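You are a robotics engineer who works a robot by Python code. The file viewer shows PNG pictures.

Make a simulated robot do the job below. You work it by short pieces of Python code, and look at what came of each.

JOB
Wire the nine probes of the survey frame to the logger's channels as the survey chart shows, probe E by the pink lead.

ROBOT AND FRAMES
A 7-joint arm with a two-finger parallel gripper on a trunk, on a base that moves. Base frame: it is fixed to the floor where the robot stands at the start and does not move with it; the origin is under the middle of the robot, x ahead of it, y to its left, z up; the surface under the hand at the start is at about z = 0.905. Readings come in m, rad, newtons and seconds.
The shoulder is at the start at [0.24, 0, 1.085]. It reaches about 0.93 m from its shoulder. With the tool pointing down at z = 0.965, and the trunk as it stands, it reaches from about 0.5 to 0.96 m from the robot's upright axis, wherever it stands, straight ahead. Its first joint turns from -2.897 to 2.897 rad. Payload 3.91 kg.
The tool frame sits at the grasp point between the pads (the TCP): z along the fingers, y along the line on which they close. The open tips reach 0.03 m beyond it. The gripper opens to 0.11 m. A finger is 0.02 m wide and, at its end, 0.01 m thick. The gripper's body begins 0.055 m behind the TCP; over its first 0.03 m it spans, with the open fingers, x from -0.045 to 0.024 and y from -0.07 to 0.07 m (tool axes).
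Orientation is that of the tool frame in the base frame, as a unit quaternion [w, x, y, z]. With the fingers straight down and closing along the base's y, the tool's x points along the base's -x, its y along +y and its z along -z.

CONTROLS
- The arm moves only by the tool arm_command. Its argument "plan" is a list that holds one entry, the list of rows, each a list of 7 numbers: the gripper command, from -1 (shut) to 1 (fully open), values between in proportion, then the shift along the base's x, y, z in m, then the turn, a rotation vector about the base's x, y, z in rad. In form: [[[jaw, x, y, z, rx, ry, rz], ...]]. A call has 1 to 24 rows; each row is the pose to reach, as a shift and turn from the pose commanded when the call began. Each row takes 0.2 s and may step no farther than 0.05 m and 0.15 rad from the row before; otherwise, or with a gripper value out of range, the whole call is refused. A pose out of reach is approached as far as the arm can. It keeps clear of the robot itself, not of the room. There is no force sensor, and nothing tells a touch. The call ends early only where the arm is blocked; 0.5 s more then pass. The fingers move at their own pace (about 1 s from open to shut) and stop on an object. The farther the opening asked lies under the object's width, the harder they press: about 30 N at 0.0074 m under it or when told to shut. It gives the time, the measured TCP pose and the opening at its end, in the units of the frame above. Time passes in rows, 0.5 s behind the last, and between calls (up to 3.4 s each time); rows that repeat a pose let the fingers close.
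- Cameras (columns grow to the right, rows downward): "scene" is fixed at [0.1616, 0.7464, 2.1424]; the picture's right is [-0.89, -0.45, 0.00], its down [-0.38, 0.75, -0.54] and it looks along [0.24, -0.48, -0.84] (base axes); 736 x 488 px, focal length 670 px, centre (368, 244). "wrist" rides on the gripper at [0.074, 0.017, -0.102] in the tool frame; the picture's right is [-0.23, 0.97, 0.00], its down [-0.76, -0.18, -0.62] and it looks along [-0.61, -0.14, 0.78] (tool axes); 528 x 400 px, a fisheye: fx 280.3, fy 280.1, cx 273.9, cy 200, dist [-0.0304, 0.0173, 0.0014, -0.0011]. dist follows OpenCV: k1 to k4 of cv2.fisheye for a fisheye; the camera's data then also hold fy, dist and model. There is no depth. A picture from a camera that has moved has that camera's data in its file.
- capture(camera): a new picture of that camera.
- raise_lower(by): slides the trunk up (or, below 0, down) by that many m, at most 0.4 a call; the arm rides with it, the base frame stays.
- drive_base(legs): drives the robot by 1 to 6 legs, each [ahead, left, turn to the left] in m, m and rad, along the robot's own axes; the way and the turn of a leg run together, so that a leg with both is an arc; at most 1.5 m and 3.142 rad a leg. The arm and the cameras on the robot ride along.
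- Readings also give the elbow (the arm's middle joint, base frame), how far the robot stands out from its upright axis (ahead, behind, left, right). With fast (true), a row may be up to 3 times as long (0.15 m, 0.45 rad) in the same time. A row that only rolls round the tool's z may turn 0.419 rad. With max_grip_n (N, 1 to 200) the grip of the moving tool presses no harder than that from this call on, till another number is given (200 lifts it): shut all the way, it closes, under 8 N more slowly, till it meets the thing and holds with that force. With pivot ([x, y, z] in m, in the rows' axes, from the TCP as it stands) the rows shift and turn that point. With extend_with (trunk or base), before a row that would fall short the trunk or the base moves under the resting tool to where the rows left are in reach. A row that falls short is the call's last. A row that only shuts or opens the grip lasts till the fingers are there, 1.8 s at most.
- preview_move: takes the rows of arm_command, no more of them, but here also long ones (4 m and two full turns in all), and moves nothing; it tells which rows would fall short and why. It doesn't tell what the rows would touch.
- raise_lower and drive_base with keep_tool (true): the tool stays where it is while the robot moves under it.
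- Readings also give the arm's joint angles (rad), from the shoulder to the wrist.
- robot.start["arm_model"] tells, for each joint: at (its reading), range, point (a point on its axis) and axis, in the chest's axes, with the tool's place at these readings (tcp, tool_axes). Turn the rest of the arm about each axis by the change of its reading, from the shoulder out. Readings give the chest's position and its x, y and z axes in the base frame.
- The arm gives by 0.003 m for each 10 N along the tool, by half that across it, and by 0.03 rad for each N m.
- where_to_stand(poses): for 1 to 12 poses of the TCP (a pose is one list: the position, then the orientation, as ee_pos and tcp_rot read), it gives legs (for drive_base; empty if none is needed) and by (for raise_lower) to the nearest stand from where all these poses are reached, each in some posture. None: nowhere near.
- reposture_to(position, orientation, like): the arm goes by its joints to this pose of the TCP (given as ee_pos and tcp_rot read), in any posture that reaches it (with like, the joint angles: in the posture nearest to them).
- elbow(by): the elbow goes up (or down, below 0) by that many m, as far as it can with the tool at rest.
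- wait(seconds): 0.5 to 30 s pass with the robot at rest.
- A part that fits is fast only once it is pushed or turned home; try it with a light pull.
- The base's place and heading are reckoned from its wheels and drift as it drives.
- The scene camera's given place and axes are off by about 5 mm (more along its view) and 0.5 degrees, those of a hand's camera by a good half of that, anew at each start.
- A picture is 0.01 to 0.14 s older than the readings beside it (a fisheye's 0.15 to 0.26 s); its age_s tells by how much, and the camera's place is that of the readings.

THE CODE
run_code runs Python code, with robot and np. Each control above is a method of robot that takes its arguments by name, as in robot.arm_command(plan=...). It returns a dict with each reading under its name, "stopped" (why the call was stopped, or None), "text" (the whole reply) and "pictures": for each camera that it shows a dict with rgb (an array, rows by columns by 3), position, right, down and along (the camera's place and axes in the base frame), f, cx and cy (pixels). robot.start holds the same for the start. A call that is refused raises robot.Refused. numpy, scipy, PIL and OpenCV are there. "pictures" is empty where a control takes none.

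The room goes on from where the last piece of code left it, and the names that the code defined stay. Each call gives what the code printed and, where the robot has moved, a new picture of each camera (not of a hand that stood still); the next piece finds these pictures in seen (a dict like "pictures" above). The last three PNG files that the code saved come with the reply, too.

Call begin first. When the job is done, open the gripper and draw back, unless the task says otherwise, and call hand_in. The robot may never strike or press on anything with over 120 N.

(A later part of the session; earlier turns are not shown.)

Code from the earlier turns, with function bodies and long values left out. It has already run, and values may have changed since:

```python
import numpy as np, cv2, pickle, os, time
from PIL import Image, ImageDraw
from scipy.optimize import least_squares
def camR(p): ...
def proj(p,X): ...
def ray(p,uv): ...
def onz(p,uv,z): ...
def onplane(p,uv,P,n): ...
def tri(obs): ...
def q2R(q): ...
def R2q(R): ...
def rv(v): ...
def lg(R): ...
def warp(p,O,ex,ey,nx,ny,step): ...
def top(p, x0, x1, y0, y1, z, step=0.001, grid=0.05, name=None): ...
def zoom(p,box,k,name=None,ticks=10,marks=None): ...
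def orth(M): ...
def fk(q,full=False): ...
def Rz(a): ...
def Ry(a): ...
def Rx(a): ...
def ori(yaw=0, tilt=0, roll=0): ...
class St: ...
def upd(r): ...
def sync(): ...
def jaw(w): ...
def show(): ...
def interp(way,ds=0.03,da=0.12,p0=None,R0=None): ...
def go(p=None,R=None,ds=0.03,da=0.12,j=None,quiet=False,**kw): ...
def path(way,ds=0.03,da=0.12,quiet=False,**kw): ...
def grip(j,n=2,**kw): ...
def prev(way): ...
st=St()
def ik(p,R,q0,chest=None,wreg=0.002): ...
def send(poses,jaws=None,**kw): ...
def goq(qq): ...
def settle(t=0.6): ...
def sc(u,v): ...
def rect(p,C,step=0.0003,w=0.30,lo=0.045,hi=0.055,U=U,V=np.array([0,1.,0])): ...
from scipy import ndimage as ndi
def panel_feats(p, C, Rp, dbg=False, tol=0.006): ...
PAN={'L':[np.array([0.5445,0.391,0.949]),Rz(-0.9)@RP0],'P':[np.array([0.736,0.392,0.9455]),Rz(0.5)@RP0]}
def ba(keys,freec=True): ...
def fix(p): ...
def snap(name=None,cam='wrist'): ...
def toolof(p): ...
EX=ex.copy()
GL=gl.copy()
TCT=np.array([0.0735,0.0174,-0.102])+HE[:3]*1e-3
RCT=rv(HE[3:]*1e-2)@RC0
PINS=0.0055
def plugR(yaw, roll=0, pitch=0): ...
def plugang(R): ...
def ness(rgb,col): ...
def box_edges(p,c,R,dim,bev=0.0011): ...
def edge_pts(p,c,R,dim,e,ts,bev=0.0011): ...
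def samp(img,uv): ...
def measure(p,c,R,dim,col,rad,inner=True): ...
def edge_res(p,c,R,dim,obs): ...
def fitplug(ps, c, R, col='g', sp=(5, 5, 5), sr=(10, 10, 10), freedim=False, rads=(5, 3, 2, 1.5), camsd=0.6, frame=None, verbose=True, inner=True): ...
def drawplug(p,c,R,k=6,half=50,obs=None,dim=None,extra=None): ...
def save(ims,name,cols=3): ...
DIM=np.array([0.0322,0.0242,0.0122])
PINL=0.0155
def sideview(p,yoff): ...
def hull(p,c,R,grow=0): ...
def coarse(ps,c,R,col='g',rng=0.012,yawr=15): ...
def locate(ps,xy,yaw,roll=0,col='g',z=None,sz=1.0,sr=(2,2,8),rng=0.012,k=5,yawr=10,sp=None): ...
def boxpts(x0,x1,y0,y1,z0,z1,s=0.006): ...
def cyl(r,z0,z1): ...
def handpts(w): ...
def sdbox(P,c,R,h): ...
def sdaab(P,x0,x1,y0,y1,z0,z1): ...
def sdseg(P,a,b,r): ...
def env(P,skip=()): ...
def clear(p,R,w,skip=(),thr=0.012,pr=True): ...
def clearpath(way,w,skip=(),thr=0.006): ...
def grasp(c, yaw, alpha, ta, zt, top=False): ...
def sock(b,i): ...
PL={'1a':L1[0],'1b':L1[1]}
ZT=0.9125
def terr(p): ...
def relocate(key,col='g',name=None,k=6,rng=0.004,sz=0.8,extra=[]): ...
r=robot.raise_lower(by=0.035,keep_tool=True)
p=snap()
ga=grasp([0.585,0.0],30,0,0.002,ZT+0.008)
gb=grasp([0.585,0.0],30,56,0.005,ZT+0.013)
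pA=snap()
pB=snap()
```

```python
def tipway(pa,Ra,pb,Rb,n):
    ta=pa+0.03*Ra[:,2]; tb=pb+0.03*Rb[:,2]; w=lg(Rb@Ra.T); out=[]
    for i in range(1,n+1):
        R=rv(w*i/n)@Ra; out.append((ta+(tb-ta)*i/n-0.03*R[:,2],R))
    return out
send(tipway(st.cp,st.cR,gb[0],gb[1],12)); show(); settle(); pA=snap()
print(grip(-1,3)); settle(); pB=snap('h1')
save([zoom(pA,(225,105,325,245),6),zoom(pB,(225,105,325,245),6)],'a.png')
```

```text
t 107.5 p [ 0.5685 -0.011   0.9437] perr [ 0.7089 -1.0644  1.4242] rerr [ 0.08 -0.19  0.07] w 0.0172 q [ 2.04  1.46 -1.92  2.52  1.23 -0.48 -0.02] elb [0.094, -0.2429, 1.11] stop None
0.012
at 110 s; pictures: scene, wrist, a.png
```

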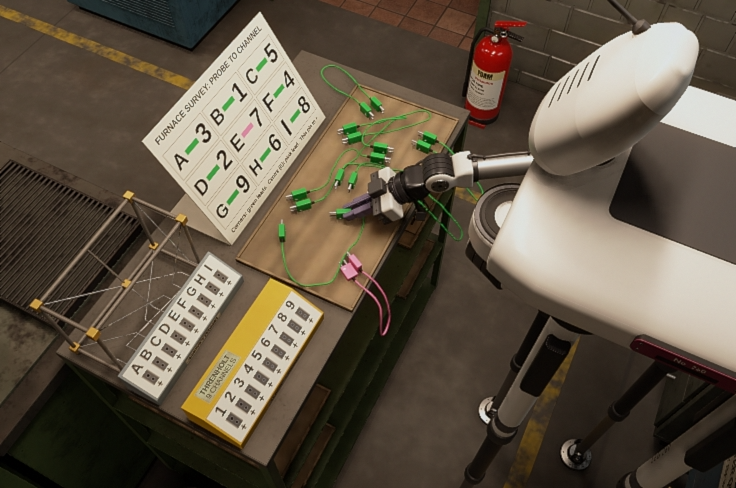

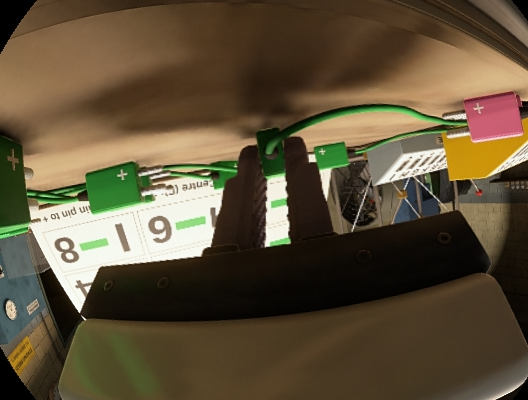

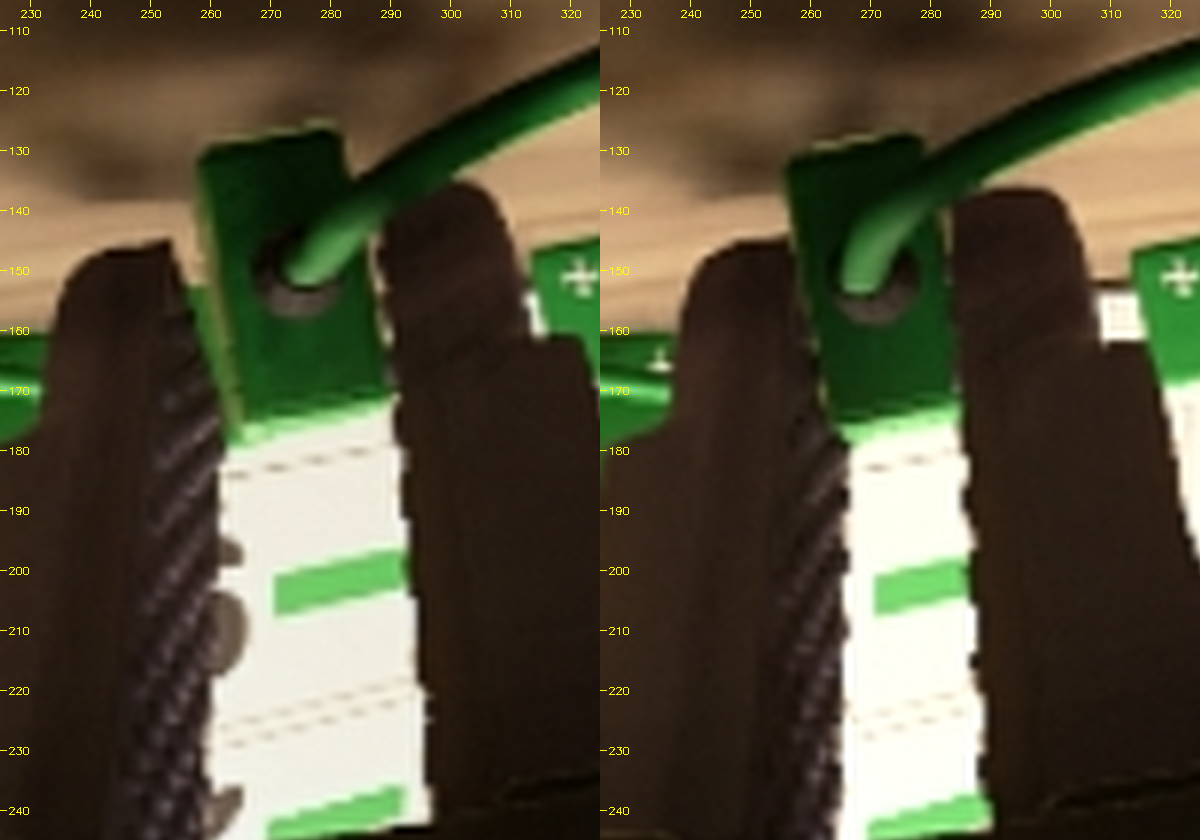

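```python
lib10=r'''
def inhand(p,rel,col='g',sp=(2,0.3,2),sr=(0.4,0.7,0.4),k=8,half=36,rads=(4,2.5,1.5),inner=True):
    # rel=(c,R) in the tool frame; priors in the plug's own axes (a,w,t)
    tp,tR=toolof(p); c=tp+tR@rel[0]; R=tR@rel[1]
    c,R=fitplug([p],c,R,col,sp=sp,sr=sr,rads=rads,frame=R,verbose=False,inner=inner); O,dc,dim=fitplug.last
    new=(tR.T@(c-tp),tR.T@R); e=edge_res(p,c,R,DIM,O[0])
    print('in hand: shift a,w,t',(rel[1].T@(new[0]-rel[0])*1e3).round(2),'turn',np.degrees(lg(rel[1].T@new[1])).round(2),'n',len(e),'med',np.median(np.abs(e)).round(2),'c',(new[0]*1e3).round(1))
    return new,drawplug(p,c,R,k,half,O[0])
def nominal(gp,gR,c,R): return gR.T@(np.array(c)-gp),gR.T@R
def toolfor(c,R,rel):
    Rt=R@rel[1].T; return c-Rt@rel[0],Rt
def atsock(b,i,gap,rel,du=0,dv=0):
    # gap: from the pins' tips to the panel; -PINL is home
    S,Rs=sock(b,i); c=S-Rs[:,0]*(DIM[0]/2+PINL+gap)+PAN[b][1][:,0]*du+PAN[b][1][:,1]*dv
    return toolfor(c,Rs,rel)
def pnp(p,boxes='LP',tol=0.007,pr=True):
    # corrects the camera's pose by the panels' marks; returns a corrected picture dict
    c=dict(p); R0=camR(p)
    for it in range(2):
        X=[];uv=[];wt=[]
        for b in boxes:
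            C,R=PAN[b]; m='LP'.index(b)
            for typ,i,o,_ in panel_feats(c,C,R,tol=tol if it==0 else 0.002):
                v=(4-i)*(0.03+EX[0]*1e-3); u=0
                if typ=='p': u=-0.0212+EX[1]*1e-3
                if typ=='g': u=0.030+GL[m,i,0]*1e-3; v+=GL[m,i,1]*1e-3
                X.append(C+R[:,0]*u+R[:,1]*v); uv.append(o); wt.append(0.5 if typ=='g' else 1)
        if len(X)<2: print('pnp: too few marks',len(X)); return c
        X=np.array(X); uv=np.array(uv); wt=np.array(wt)[:,None]; tp,_=toolof(p)
        def mk(x):
            D=rv(np.radians(x[3:])); R=D@R0; q=dict(p); q.update(position=tp+D@(p['position']-tp)+x[:3]*1e-3,right=R[:,0],down=R[:,1],along=R[:,2]); return q
        r=least_squares(lambda x:np.r_[((proj(mk(x),X)-uv)*wt).ravel()/0.2,x[:3]/2.5,x[3:]/0.2],np.zeros(6),loss='cauchy',f_scale=2)
        c=mk(r.x)
    e=np.linalg.norm(proj(c,X)-uv,axis=1); sd=np.sqrt(np.diag(np.linalg.inv(r.jac.T@r.jac)))
    if pr: print('pnp n',len(X),'med',np.median(e).round(2),'max',e.max().round(2),'corr',r.x.round(2),'sd',sd[:3].round(2))
    c['corr']=r.x; return c
def aim(p,b,i,rel):
    # pins' middle in the socket's axes (upslope, left, out), mm; and the plug's turn off the socket's
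    tp,tR=toolof(p); c=tp+tR@rel[0]; R=tR@rel[1]; S,Rs=sock(b,i); Rp=PAN[b][1]
    e=Rp.T@(c+R[:,0]*(DIM[0]/2+PINL)-S)*1e3; an=np.degrees(Rp.T@lg(R@Rs.T))
    print('pins at u,v,n',e.round(2),'turn',an.round(2)); return e,an
def holes(b,i):
    S,Rs=sock(b,i); return np.array([S+Rs[:,1]*PINS,S-Rs[:,1]*PINS])
'''
open('lib10.py','w').write(lib10); exec(lib10)
rel0=nominal(*gb,[0.585,0,ZT+0.012],plugR(30))
rel,im0=inhand(pB,rel0,sp=(2,2,0.5),sr=(0.4,0.4,0.7))
go(st.cp+[0,0,0.04],ds=0.015)
pre=atsock('P',1,0.05,rel)
way=[([0.60,0.08,1.03],ori(15,25)),([0.64,0.28,1.06],ori(0,0)),pre]
clearpath(way,0.012,skip=['1a']); 
for g in (0.01,-PINL): clear(*atsock('P',1,g,rel),0.016,thr=0.02)
path(way,ds=0.02,da=0.1); settle(); p=snap()
pc=pnp(p); rel,im1=inhand(pc,rel0,sp=(2,2,0.5),sr=(0.4,0.4,0.7)); aim(pc,'P',1,rel)
save([im0,im1],'a.png')
```

```text
in hand: shift a,w,t [ 8.8  -0.58  0.52] turn [ 0.12 -0.96  0.66] n 70 med 0.31 c [-0.8 -0.5 34. ]
t 110.7 p [ 0.5683 -0.012   0.9834] perr [ 0.5089 -2.0644  1.1242] rerr [0.01 0.06 0.08] w 0.012 q [ 2.04  1.55 -1.79  2.56  1.36 -0.49  0.01] elb [0.0954, -0.2456, 1.1411] stop None
path clear {}
clear []
clear [(13.9, 'finger', 'probe'), (17.9, 'body', 'frame')]
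Traceback (most recent call last):
  File "code35", line 54, in <module>
    path(way,ds=0.02,da=0.1); settle(); p=snap()
    ~~~~^^^^^^^^^^^^^^^^^^^^
RuntimeError: PREVIEW: would fall short: row 1, 2, 3, 4, 5, 6, 7, 8, 9, 10, 11, 12 (row 1: joint 4 at its end (1 is at the shoulder); short by 0.013 m and 0.07 rad; another posture of the arm reaches the last pose; with extend_with the robot looks for a place from which the rows are in reach)
at 111 s; pictures: scene, wrist
```

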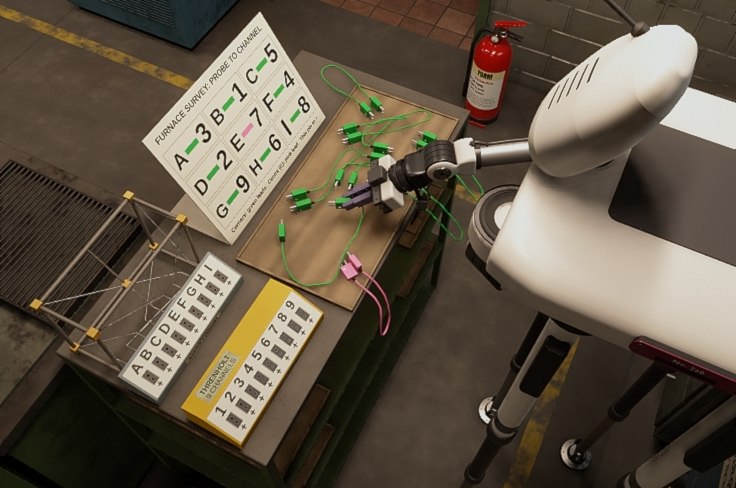

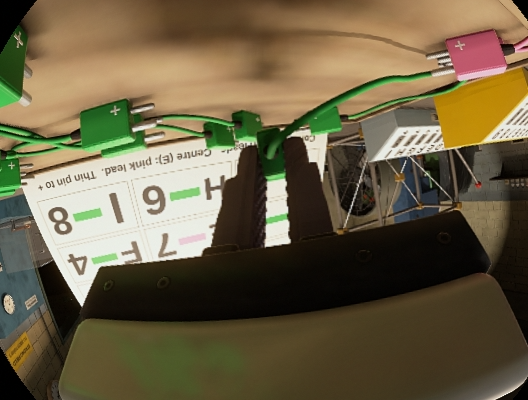

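```python
way=[([0.60,-0.01,1.02],ori(25,10)),([0.62,0.10,1.05],ori(10,0)),([0.64,0.28,1.06],ori(0,0)),pre]
path(way,ds=0.02,da=0.1); settle(); p=snap()
pc=pnp(p); rel,im1=inhand(pc,rel,sp=(2,2,0.5),sr=(0.4,0.4,0.7)); aim(pc,'P',1,rel)
save([im0,im1],'a.png')
```

```text
t 119.0 p [0.6904 0.4789 1.0557] perr [-1.095  -1.4351 -0.8643] rerr [-0.02  0.05 -0.08] w 0.012 q [-0.05  1.82 -1.64  1.24  1.91 -1.6   1.27] elb [0.5742, 0.1405, 1.2474] stop None
pnp n 23 med 0.11 max 0.41 corr [-0.18  0.69 -0.88 -0.04  0.04 -0.02] sd [0.29 0.19 0.37]
in hand: shift a,w,t [ 0.13 -0.75  0.31] turn [-0.18 -1.05 -1.43] n 78 med 0.39 c [-0.3 -0.8 34.6]
pins at u,v,n [-1.8  -1.54 49.72] turn [-1.2   1.54  0.11]
at 120 s; pictures: scene, wrist, a.png
```

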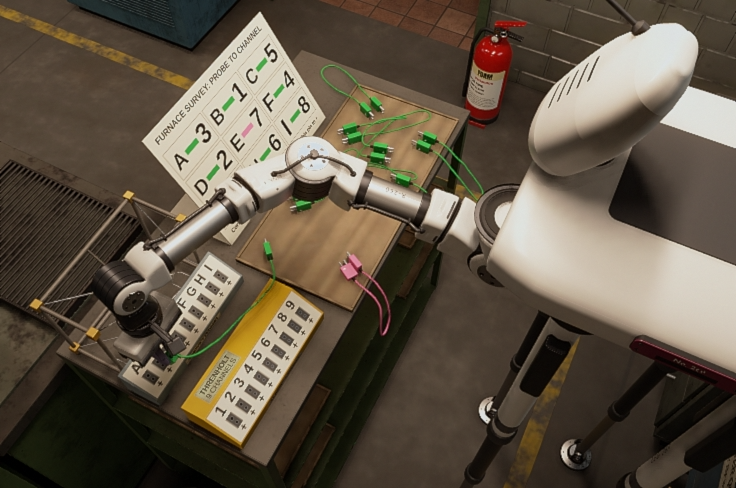

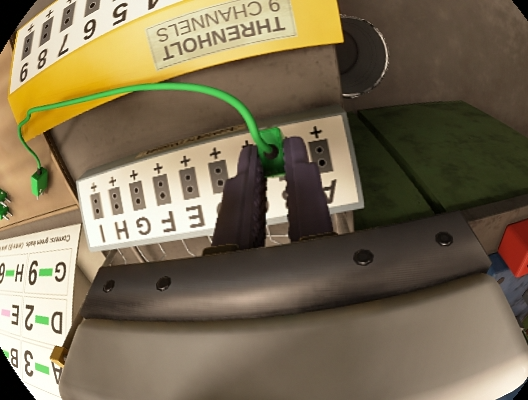

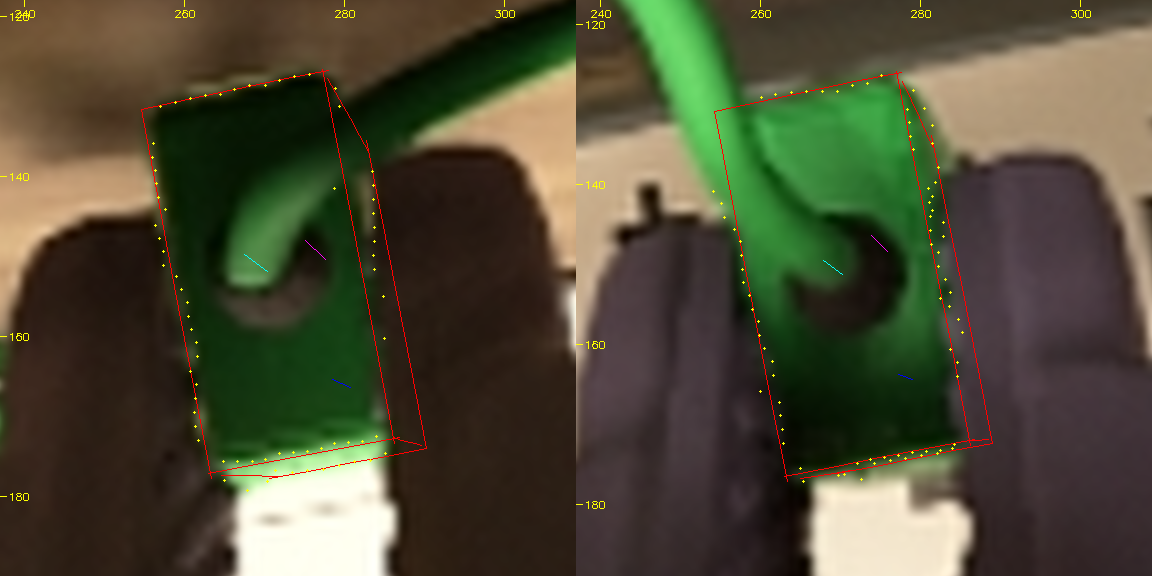

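```python
def fingermask(p,grow=0.0):
    tp,tR=toolof(p); h=p['w']/2+0.0005; M=np.zeros(p['rgb'].shape[:2],np.uint8)
    for s_ in (1,-1):
        P=np.array([[x,s_*y,z] for x in(-.01,.01) for y in (h,h+.01) for z in (-.04,.03)])
        cv2.fillConvexPoly(M,np.round(cv2.convexHull(proj(p,tp+P@tR.T).astype(np.float32))*16).astype(np.int32),1,8,4)
    return M
def hold(p,rel0,col='g',mode='t',inner=False,**kw):
    q=dict(p); q['occ']=fingermask(p)
    sp=(5,3,0.15) if mode=='t' else (3,0.15,2)
    return inhand(q,rel0,col,sp=kw.pop('sp',sp),sr=kw.pop('sr',(0.05,0.05,0.05)),inner=inner,**kw)
relg=(rel0[0]+rel0[1][:,0]*0.006,rel0[1])
rel,im0=hold(pB,relg); rel,im1=hold(pc,relg); print(rel[1].T@(rel[0]-rel0[0])*1e3)
e,an=aim(pc,'P',1,rel)
def nudge(b,e,gap,an=None,ds=0.01,goal=(0,0),rel_=None):
    Rp=PAN[b][1]; d=Rp@(np.array([goal[0]-e[0],goal[1]-e[1],gap*1e3-e[2]])*1e-3)
    R=st.cR; P=st.cp+d
    if an is not None:
        D=rv(-Rp@np.radians(an)); r_=rel if rel_ is None else rel_; arm=st.cR@(r_[0]+r_[1][:,0]*(DIM[0]/2+PINL)); R=D@st.cR; P=P+arm-D@arm
    go(P,R,ds=ds,quiet=True); settle()
nudge('P',e,0.008,an); p=snap(); pc=pnp(p); rel,im2=hold(pc,relg); e,an=aim(pc,'P',1,rel); show()
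save([im0,im1,im2],'a.png')
```

```text
in hand: shift a,w,t [ 1.5  -0.43 -0.04] turn [ 0. -0.  0.] n 29 med 0.11 c [-0.2  0.  32.9]
in hand: shift a,w,t [ 0.67 -0.81 -0.05] turn [0. 0. 0.] n 27 med 0.43 c [ 0.6  0.  32.4]
[ 6.671  -0.8105 -0.0476]
pins at u,v,n [-0.82  0.41 51.97] turn [0.81 0.77 0.05]
pnp n 19 med 0.09 max 1.99 corr [ 0.37 -0.16 -0.26 -0.05  0.08  0.12] sd [0.27 0.12 0.3 ]
in hand: shift a,w,t [-6.88  0.52 -0.21] turn [ 0.   -0.    0.01] n 29 med 0.24 c [ 3.7  0.2 25.4]
pins at u,v,n [ 2.1   0.06 15.84] turn [ 0.11 -0.15 -0.1 ]
t 121.8 p [0.7133 0.4794 1.019 ] perr [-0.0909 -1.545   0.2666] rerr [-0.04 -0.21 -0.07] w 0.012 q [-0.07  1.76 -1.67  1.18  1.84 -1.57  1.23] elb [0.5792, 0.1505, 1.2248] stop None
at 122 s; pictures: scene, wrist, a.png
```

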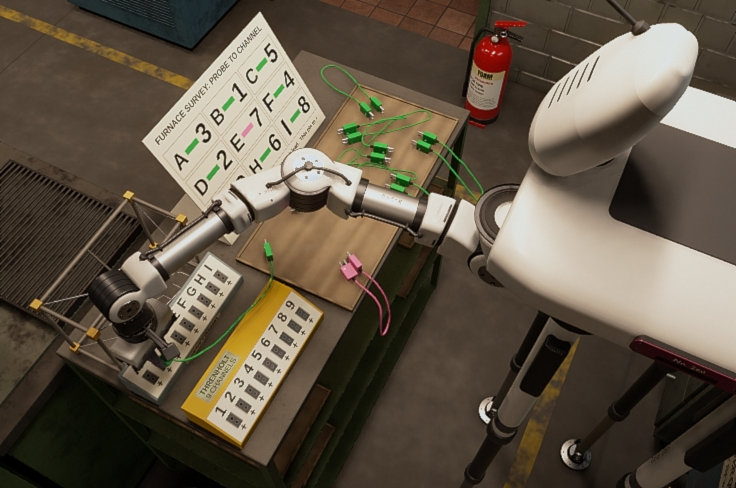

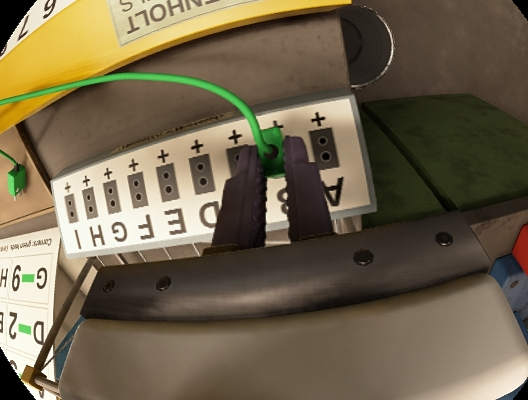

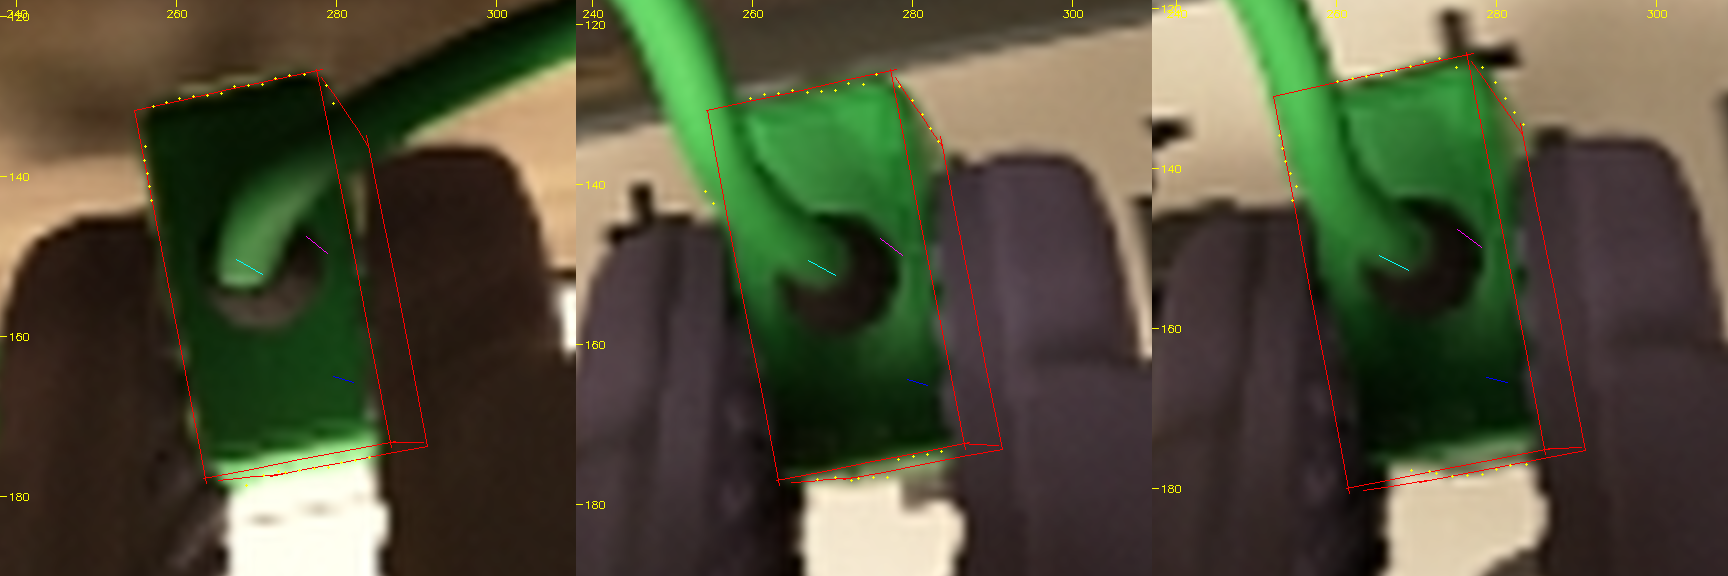

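```python
relg=(rel0[0]+rel0[1][:,0]*0.002,rel0[1])
rel,im2=hold(pc,relg,sp=(0.1,3,0.1)); e,an=aim(pc,'P',1,rel)
ims=[]
for gap in (0.007,0.003,-0.001):
    nudge('P',e,gap); p=snap(); pc=pnp(p); e,an=aim(pc,'P',1,rel); ims.append(zoom(pc,(235,110,315,190),6))
save(ims,'a.png')
```

```text
in hand: shift a,w,t [-0.01 -0.05 -0.04] turn [0. 0. 0.] n 29 med 0.59 c [ 2.6  0.  28.1]
pins at u,v,n [ 1.54 -0.11 12.97] turn [ 0.11 -0.15 -0.1 ]
pnp n 20 med 0.12 max 1.71 corr [-0.29  0.69 -0.07  0.    0.09  0.09] sd [0.25 0.11 0.29]
pins at u,v,n [-0.32  0.16  7.22] turn [ 0.14 -0.08 -0.09]
pnp n 20 med 0.1 max 1.74 corr [-0.47  1.11  0.54  0.03  0.16  0.11] sd [0.26 0.11 0.28]
pins at u,v,n [ 0.11 -0.03  3.26] turn [ 0.27 -0.08 -0.13]
pnp n 20 med 0.1 max 1.99 corr [ 0.51  0.38 -0.14 -0.03  0.1   0.01] sd [0.23 0.1  0.27]
pins at u,v,n [ 0.14  0.   -0.47] turn [ 0.19 -0.11 -0.09]
at 125 s; pictures: scene, wrist, a.png
```

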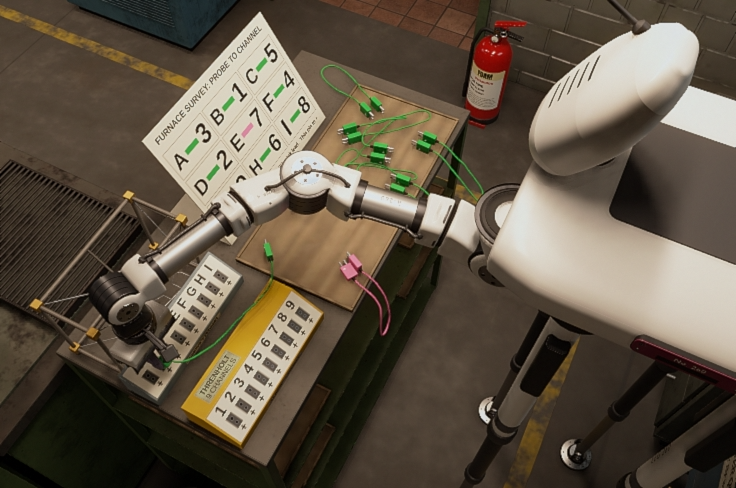

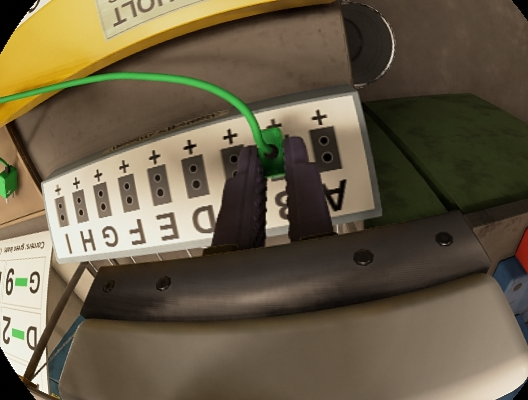

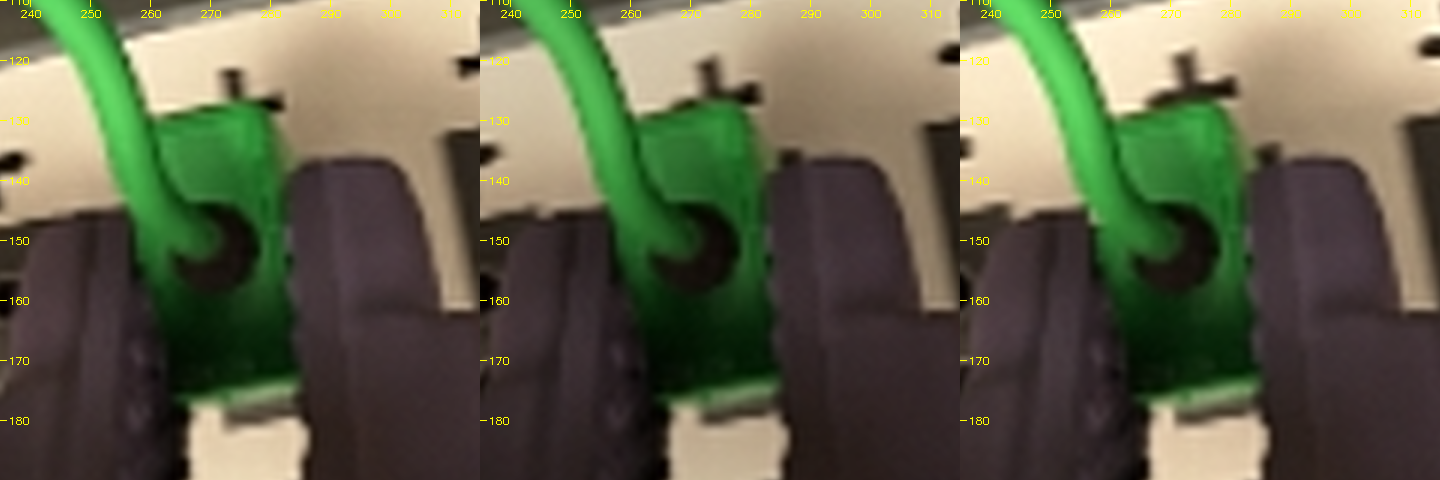

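```python
def push(b,i,steps,rel,e0,maxdef=3.5,boxes='LP'):
    n=PAN[b][1][:,2]; tot=0; ims=[]; p0=st.cp.copy()
    for d in steps:
        tot+=d; go(p0-n*tot*1e-3,ds=0.003,quiet=True); settle(0.5); p=snap(); pc=pnp(p,boxes,pr=False)
        tp,tR=toolof(pc); c=tp+tR@rel[0]; R=tR@rel[1]; S,Rs=sock(b,i); Rp=PAN[b][1]
        e=Rp.T@(c+R[:,0]*(DIM[0]/2+PINL)-S)*1e3; an=np.degrees(Rp.T@lg(R@Rs.T)); df=e[2]-(e0[2]-tot)
        print('cmd %.1f'%(e0[2]-tot),'at',e.round(2),'turn',an.round(2),'lag %.2f'%df,'w',st.w,'meas n %.1f'%((st.p-st.cp)@n*1e3))
        u,v=proj(pc,c)[0]; ims.append(zoom(pc,(u-40,v-40,u+40,v+40),4))
        if df>maxdef: break
    return e,pc,ims
e,pc,ims=push('P',1,[2.5]*7,rel,e)
save(ims,'a.png',4)
```

```text
cmd -3.0 at [ 0.19  0.02 -1.94] turn [ 0.25 -0.02 -0.09] lag 1.02 w 0.012 meas n 2.5
cmd -5.5 at [ 0.29 -0.02 -3.05] turn [ 0.28  0.42 -0.1 ] lag 2.42 w 0.012 meas n 2.8
cmd -8.0 at [ 0.28 -0.09 -4.  ] turn [ 0.19  0.58 -0.09] lag 3.97 w 0.012 meas n 4.8
at 128 s; pictures: scene, wrist, a.png
```

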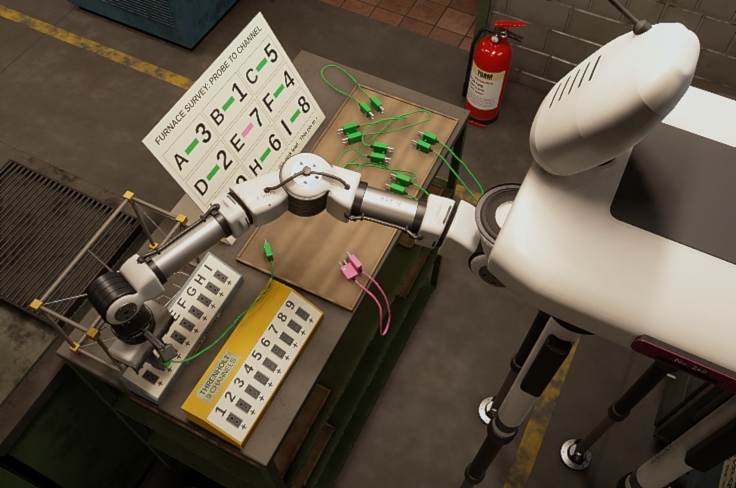

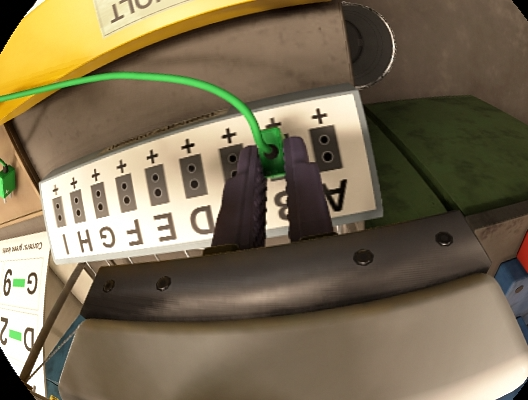

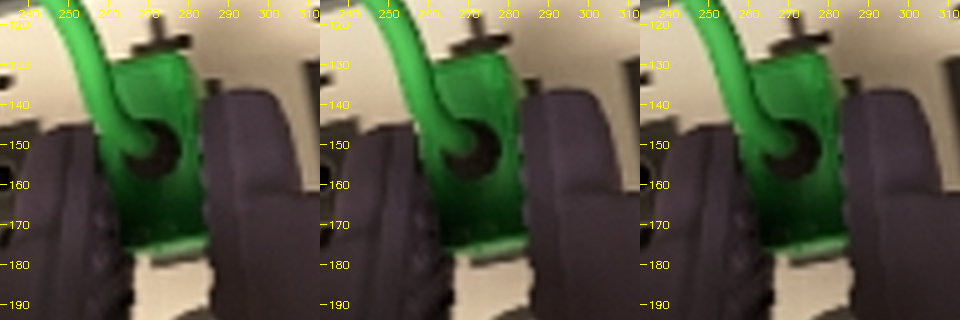

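```python
e0=e.copy(); e0[2]=-8.0
e,pc,ims=push('P',1,[2,2],rel,e0,maxdef=7)
S=snap(cam='scene'); 
save(ims+[zoom(S,(130,325,210,405),4)],'a.png',4)
```

```text
cmd -10.0 at [ 0.26 -0.05 -4.56] turn [ 0.21  0.49 -0.07] lag 5.44 w 0.012 meas n 8.3
cmd -12.0 at [ 0.28 -0.05 -7.65] turn [ 0.23  0.55 -0.04] lag 4.35 w 0.012 meas n 5.6
at 130 s; pictures: scene, wrist, a.png
```

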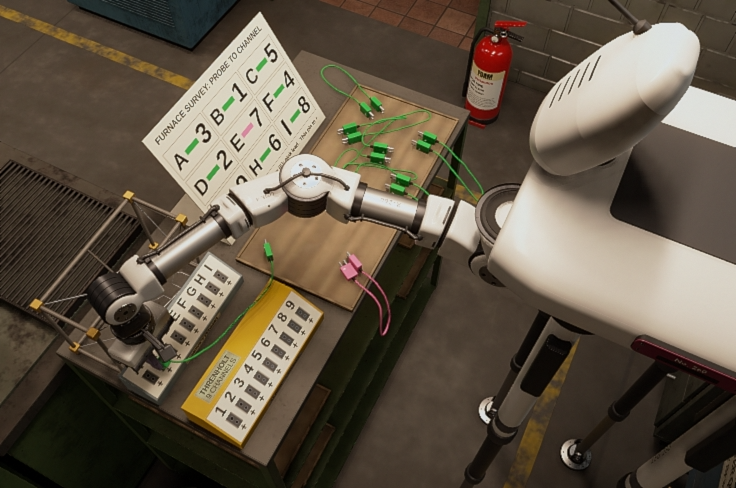

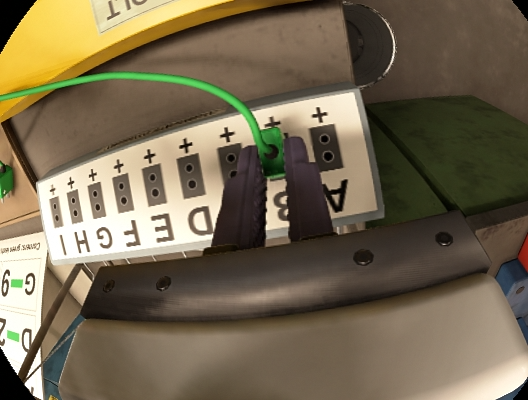

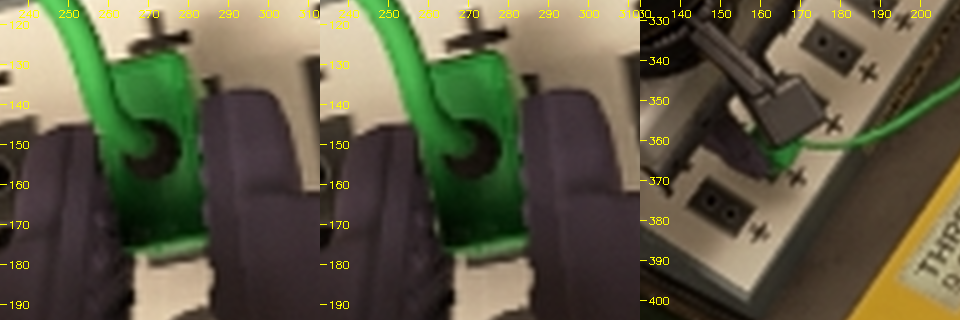

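```python
fs=sorted(f for f in os.listdir('pics') if f.endswith('wrist.png')); print(fs[-14:])
def slip(ref,cur,rel,col='g',face='rear'):
    # ref, cur: wrist pictures; returns the held plug's shift (a,w,t) in mm between them
    cam=dict(cur); cam.update(position=TCT,right=RCT[:,0],down=RCT[:,1],along=RCT[:,2]); c,R=rel
    if face=='rear':
        g=np.array([[-DIM[0]/2,w_,t_] for w_ in np.arange(-.0145,.0146,.0003) for t_ in np.arange(-.0045,.0046,.0003)]); ax=(0,1)
    else:
        sg=np.sign(R[:,2]@(TCT-c)); g=np.array([[a_,w_,sg*DIM[2]/2] for a_ in np.arange(-.02,.02,.0004) for w_ in np.arange(-.009,.009,.0004)]); ax=(0,2)
    F=[cv2.GaussianBlur(np.clip(ness(i.astype(np.float32),col),0,0.8).astype(np.float32),(0,0),0.6) for i in (ref,cur)]
    def val(f,d):
        uv=proj(cam,c+(g+d)@R.T); return ndi.map_coordinates(f,[uv[:,1],uv[:,0]],order=1)
    v0=val(F[0],np.zeros(3))
    def f(x):
        d=np.zeros(3); d[list(ax)]=x[:2]*1e-3; return val(F[1],d)-v0
    r=least_squares(f,np.array([0.01,0.01]),loss='soft_l1',f_scale=0.1,diff_step=None,jac=lambda x:np.array([(f(x+d)-f(x-d))/0.4 for d in np.eye(2)*0.2]).T)
    return r.x.round(2)
ref=np.array(Image.open('pics/'+fs[-11]).convert('RGB'))
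for f in fs[-14:]:
    im=np.array(Image.open('pics/'+f).convert('RGB')); print(f,slip(ref,dict(pc,rgb=im)['rgb'],rel) if False else '',end='')
def slip2(ref,im): 
    cur=dict(pc); 
    return cur
import types
src=None
def slipi(ref,im,rel,col='g',face='rear'):
    cam=dict(pc); cam.update(position=TCT,right=RCT[:,0],down=RCT[:,1],along=RCT[:,2]); c,R=rel
    if face=='rear':
        g=np.array([[-DIM[0]/2,w_,t_] for w_ in np.arange(-.0145,.0146,.0003) for t_ in np.arange(-.0045,.0046,.0003)]); ax=(0,1)
    else:
        sg=np.sign(R[:,2]@(TCT-c)); g=np.array([[a_,w_,sg*DIM[2]/2] for a_ in np.arange(-.02,.02,.0004) for w_ in np.arange(-.009,.009,.0004)]); ax=(0,2)
    F=[cv2.GaussianBlur(np.clip(ness(i.astype(np.float32),col),0,0.8).astype(np.float32),(0,0),0.6) for i in (ref,im)]
    def val(f,d):
        uv=proj(cam,c+(g+d)@R.T); return ndi.map_coordinates(f,[uv[:,1],uv[:,0]],order=1)
    v0=val(F[0],np.zeros(3))
    def f(x):
        d=np.zeros(3); d[list(ax)]=x[:2]*1e-3; return val(F[1],d)-v0
    r=least_squares(f,np.array([0.3,0.3]),loss='soft_l1',f_scale=0.1,jac=lambda x:np.array([(f(x+d)-f(x-d))/0.4 for d in np.eye(2)*0.2]).T)
    return r.x.round(2)
print()
for f in fs[-14:]:
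    im=np.array(Image.open('pics/'+f).convert('RGB')); print(f,slipi(ref,im,rel))
save([zoom(dict(rgb=ref),(245,118,300,188),12),zoom(pc,(245,118,300,188),12)],'a.png')
```

```text
['191_wrist.png', '195_wrist.png', '196_wrist.png', '199_wrist.png', '202_wrist.png', '205_wrist.png', '206_wrist.png', '209_wrist.png', '212_wrist.png', '215_wrist.png', '216_wrist.png', '219_wrist.png', '222_wrist.png', '224_wrist.png']
191_wrist.png 195_wrist.png 196_wrist.png 199_wrist.png 202_wrist.png 205_wrist.png 206_wrist.png 209_wrist.png 212_wrist.png 215_wrist.png 216_wrist.png 219_wrist.png 222_wrist.png 224_wrist.png 
191_wrist.png [ 0.36 -0.24]
195_wrist.png [ 0.06 -0.03]
196_wrist.png [ 0.05 -0.03]
199_wrist.png [-0. -0.]
202_wrist.png [-0.08  0.03]
205_wrist.png [-0.18  0.03]
206_wrist.png [-0.14  0.03]
209_wrist.png [-0.45  0.06]
212_wrist.png [-0.49  0.01]
215_wrist.png [-0.56  0.06]
216_wrist.png [-0.6   0.06]
219_wrist.png [-0.63  0.09]
222_wrist.png [-0.84  0.16]
224_wrist.png [-0.73  0.14]
at 130 s; pictures: a.png
```

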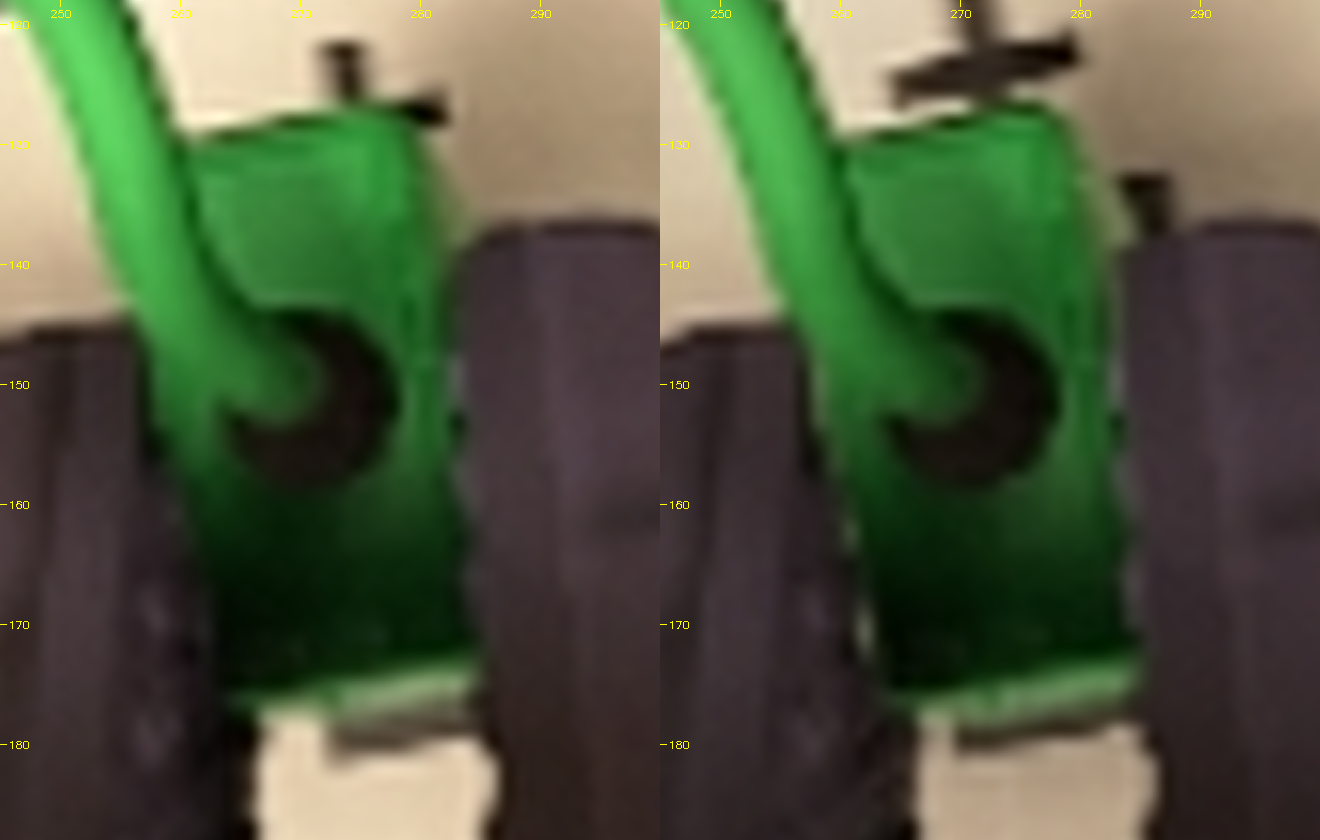

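```python
e0=e.copy(); e0[2]=-12.0
e,pc,ims=push('P',1,[2.5,2.5,2.5,2,2,2,2],rel,e0,maxdef=8)
print(slipi(ref,pc['rgb'],rel))
save(ims,'a.png',4)
```

```text
cmd -14.5 at [ 0.26 -0.03 -8.71] turn [ 0.25  0.64 -0.02] lag 5.79 w 0.012 meas n 6.4
cmd -17.0 at [ 0.3   0.03 -8.66] turn [0.19 0.86 0.01] lag 8.34 w 0.012 meas n 8.7
[-1.05  0.13]
at 132 s; pictures: scene, wrist, a.png
```

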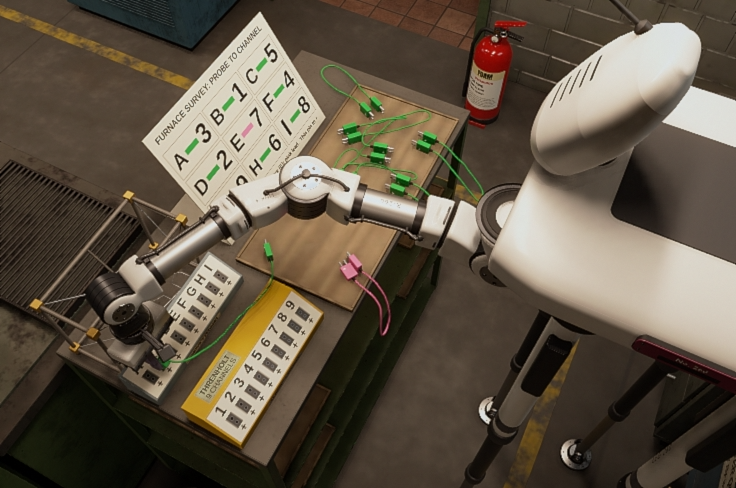

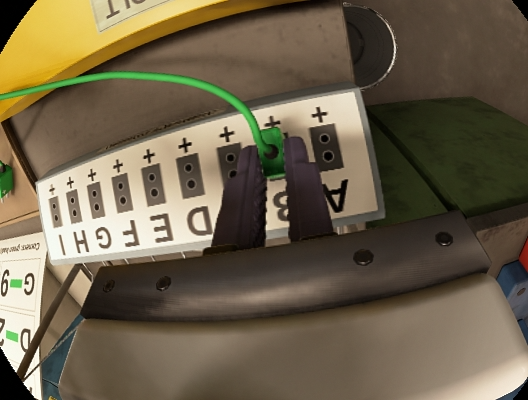

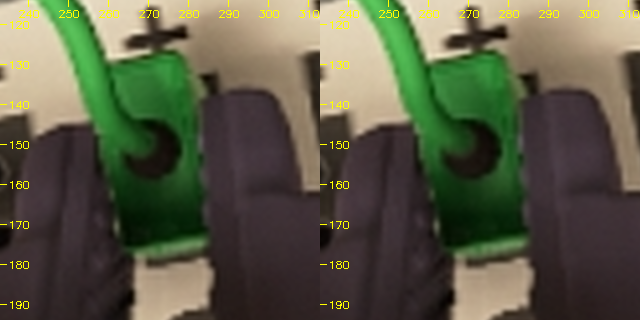

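```python
e0=e.copy(); e0[2]=-17.0
e,pc,ims=push('P',1,[-8.3,-1.5,1.5],rel,e0,maxdef=8)
print(grip(jaw(0.018),2))
n=PAN['P'][1][:,2]
go(st.cp+np.array([0,0,0.035])+n*0.02,ds=0.01)
go(j=jaw(0.07),p=[0.70,0.43,1.06],R=ori(50,20)); settle(); p=snap(); pc=pnp(p)
def seat(pc,b,i,col='g',k=6):
    S,Rs=sock(b,i); c0=S-Rs[:,0]*DIM[0]/2
    c,R=fitplug([pc],c0,Rs,col,sp=(4,0.2,0.2),sr=(0.5,0.5,0.5),frame=Rs,rads=(4,2.5,1.5),verbose=False); O=fitplug.last[0][0]
    print('seat',b,i,'out by mm',round(-(c-c0)@Rs[:,0]*1e3,2),'n',len(O))
    return drawplug(pc,c,R,k,45,O)
save([seat(pc,'P',1)],'a.png')
```

```text
cmd -8.7 at [ 0.33 -0.01 -8.63] turn [ 0.18  0.39 -0.09] lag 0.07 w 0.012 meas n 0.8
cmd -7.2 at [ 0.32 -0.01 -8.57] turn [ 0.23  0.24 -0.09] lag -1.37 w 0.012 meas n -0.6
cmd -8.7 at [ 0.32 -0.01 -8.57] turn [ 0.17  0.29 -0.06] lag 0.13 w 0.012 meas n 0.9
0.0179
t 137.4 p [0.7135 0.4793 1.0513] perr [-0.0674 -1.6286  0.5226] rerr [ 0.06  0.24 -0.19] w 0.0179 q [-0.08  1.8  -1.65  1.15  1.88 -1.61  1.21] elb [0.5773, 0.1548, 1.2398] stop None
t 139.5 p [0.6999 0.428  1.0603] perr [-0.1 -2.   0.3] rerr [ 0.07 -0.16 -0.27] w 0.0699 q [ 0.29  1.81 -1.54  1.72  1.62 -1.26  0.59] elb [0.5712, 0.0236, 1.2468] stop None
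pnp n 22 med 0.09 max 0.32 corr [-0.83 -0.5  -0.18 -0.12 -0.02  0.04] sd [0.27 0.23 0.13]
seat P 1 out by mm 0.51 n 59
at 140 s; pictures: scene, wrist, a.png
```

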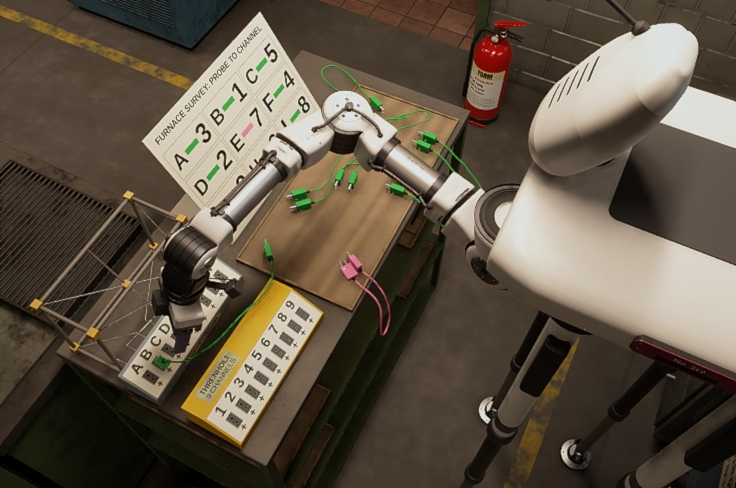

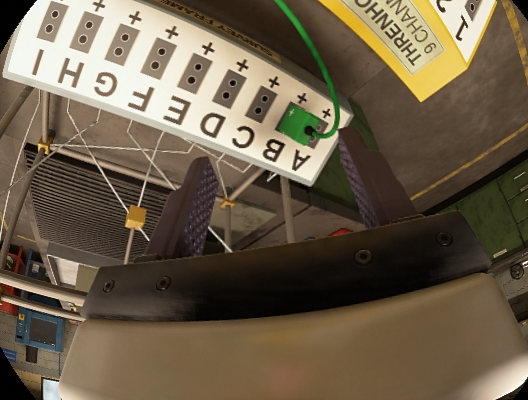

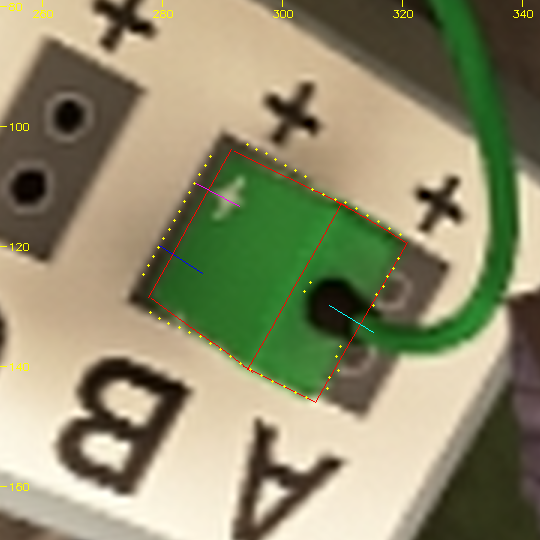

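```python
PL['B']=(sock('P',1)[0]-sock('P',1)[1][:,0]*DIM[0]/2,sock('P',1)[1]); PL.pop('1a')
S=seen['scene']; g=onz(S,[[268,249]],ZT+0.012)[0]; print(g, onz(S,[[265,240],[272,260]],ZT+0.012))
go([0.68,0.30,1.10],ori(0,0)); go([0.695,0.15,1.0],ori(-55,0),j=jaw(0.04)); settle(); p=snap()
top(p,0.55,0.80,0.03,0.30,ZT+0.012,0.0004,grid=0.02,name='a.png');
```

```text
[0.6976 0.1628 0.9245] [[0.7154 0.1461 0.9245]
 [0.6756 0.1826 0.9245]]
t 142.0 p [0.6805 0.2983 1.1031] perr [ 0.5 -1.7  3.1] rerr [ 0.23 -0.   -0.23] w 0.0699 q [ 0.48  1.89 -1.47  1.73  1.9  -1.61  1.28] elb [0.5486, -0.0372, 1.2808] stop None
t 144.1 p [0.6953 0.1494 1.002 ] perr [ 0.3 -0.6  2. ] rerr [ 0.21  0.15 -0.28] w 0.0401 q [ 0.83  1.84 -1.65  1.91  1.8  -1.4   2.01] elb [0.4872, -0.143, 1.2533] stop None
at 145 s; pictures: scene, wrist, a.png
```

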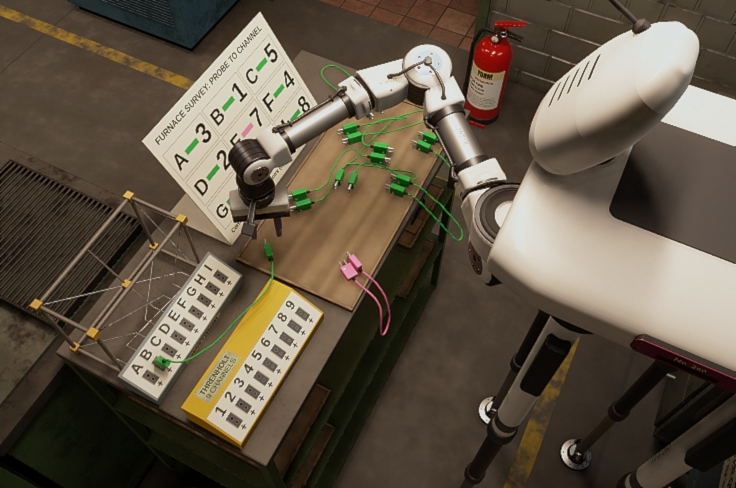

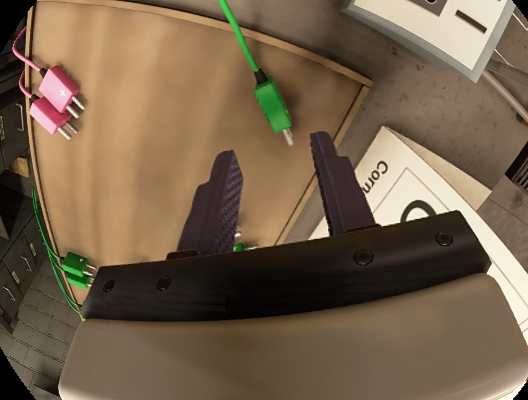

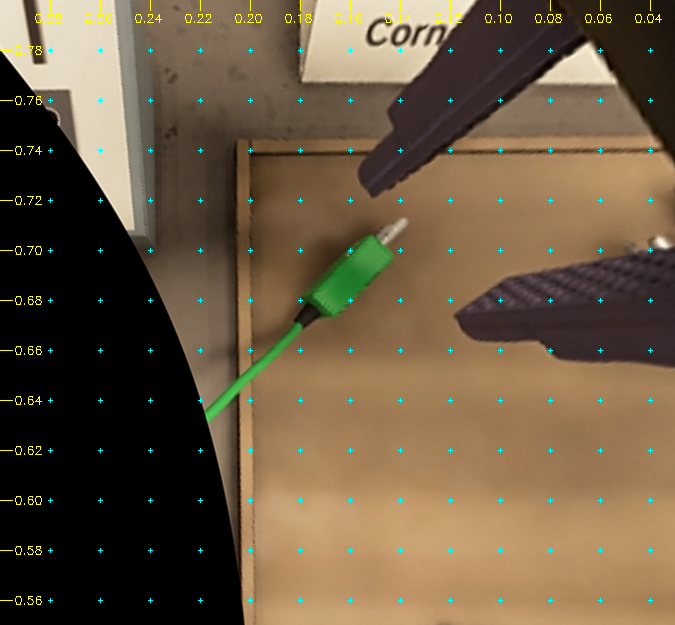

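```python
c,R,im=locate([p],[0.69,0.16],-44); PL['1b']=(c,R)
for al in (25,30,33,36):
    g=grasp(c,plugang(R)[0],al,0.001,ZT+0.010); print(al,end=' '); clear(*g,0.022,skip=['1b'],thr=0.02)
g=grasp(c,plugang(R)[0],30,0.001,ZT+0.010)
print(prev([(g[0]+[0,0,0.03],g[1]),g]))
r0=nominal(*g,c,R)
for gap in (0.01,-PINL): clear(*atsock('L',0,gap,r0),0.018,thr=0.02)
print(prev([(g[0]+[0,0,0.08],g[1]),([0.56,0.35,1.07],ori(0,-10)),atsock('L',0,0.03,r0),atsock('L',0,-0.02,r0)]))
save(im,'a.png')
```

```text
plug [0.6882 0.1634 0.9263] yaw,roll,pitch [-45.1   0.6   0.3] n [100] med 0.13 sd [0.19 0.09 0.55 0.24 0.57 0.27]
25 clear [(5.8, 'finger', 'tray'), (11.8, 'finger', 'table'), (13.3, 'finger', 'rim'), (19.3, 'cam', 'logger')]
30 clear [(5.0, 'finger', 'tray'), (7.5, 'cam', 'logger'), (11.0, 'finger', 'table'), (12.9, 'finger', 'rim')]
33 clear [(0.2, 'cam', 'logger'), (4.6, 'finger', 'tray'), (10.6, 'finger', 'table'), (12.7, 'finger', 'rim'), (19.2, 'body', 'logger')]
36 clear [(-7.3, 'cam', 'logger'), (4.1, 'finger', 'tray'), (10.1, 'finger', 'table'), (12.3, 'finger', 'rim'), (14.3, 'body', 'logger')]
every row is in reach
clear []
clear [(6.4, 'finger', 'logger')]
every row is in reach
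at 145 s; pictures: scene, wrist, a.png
```

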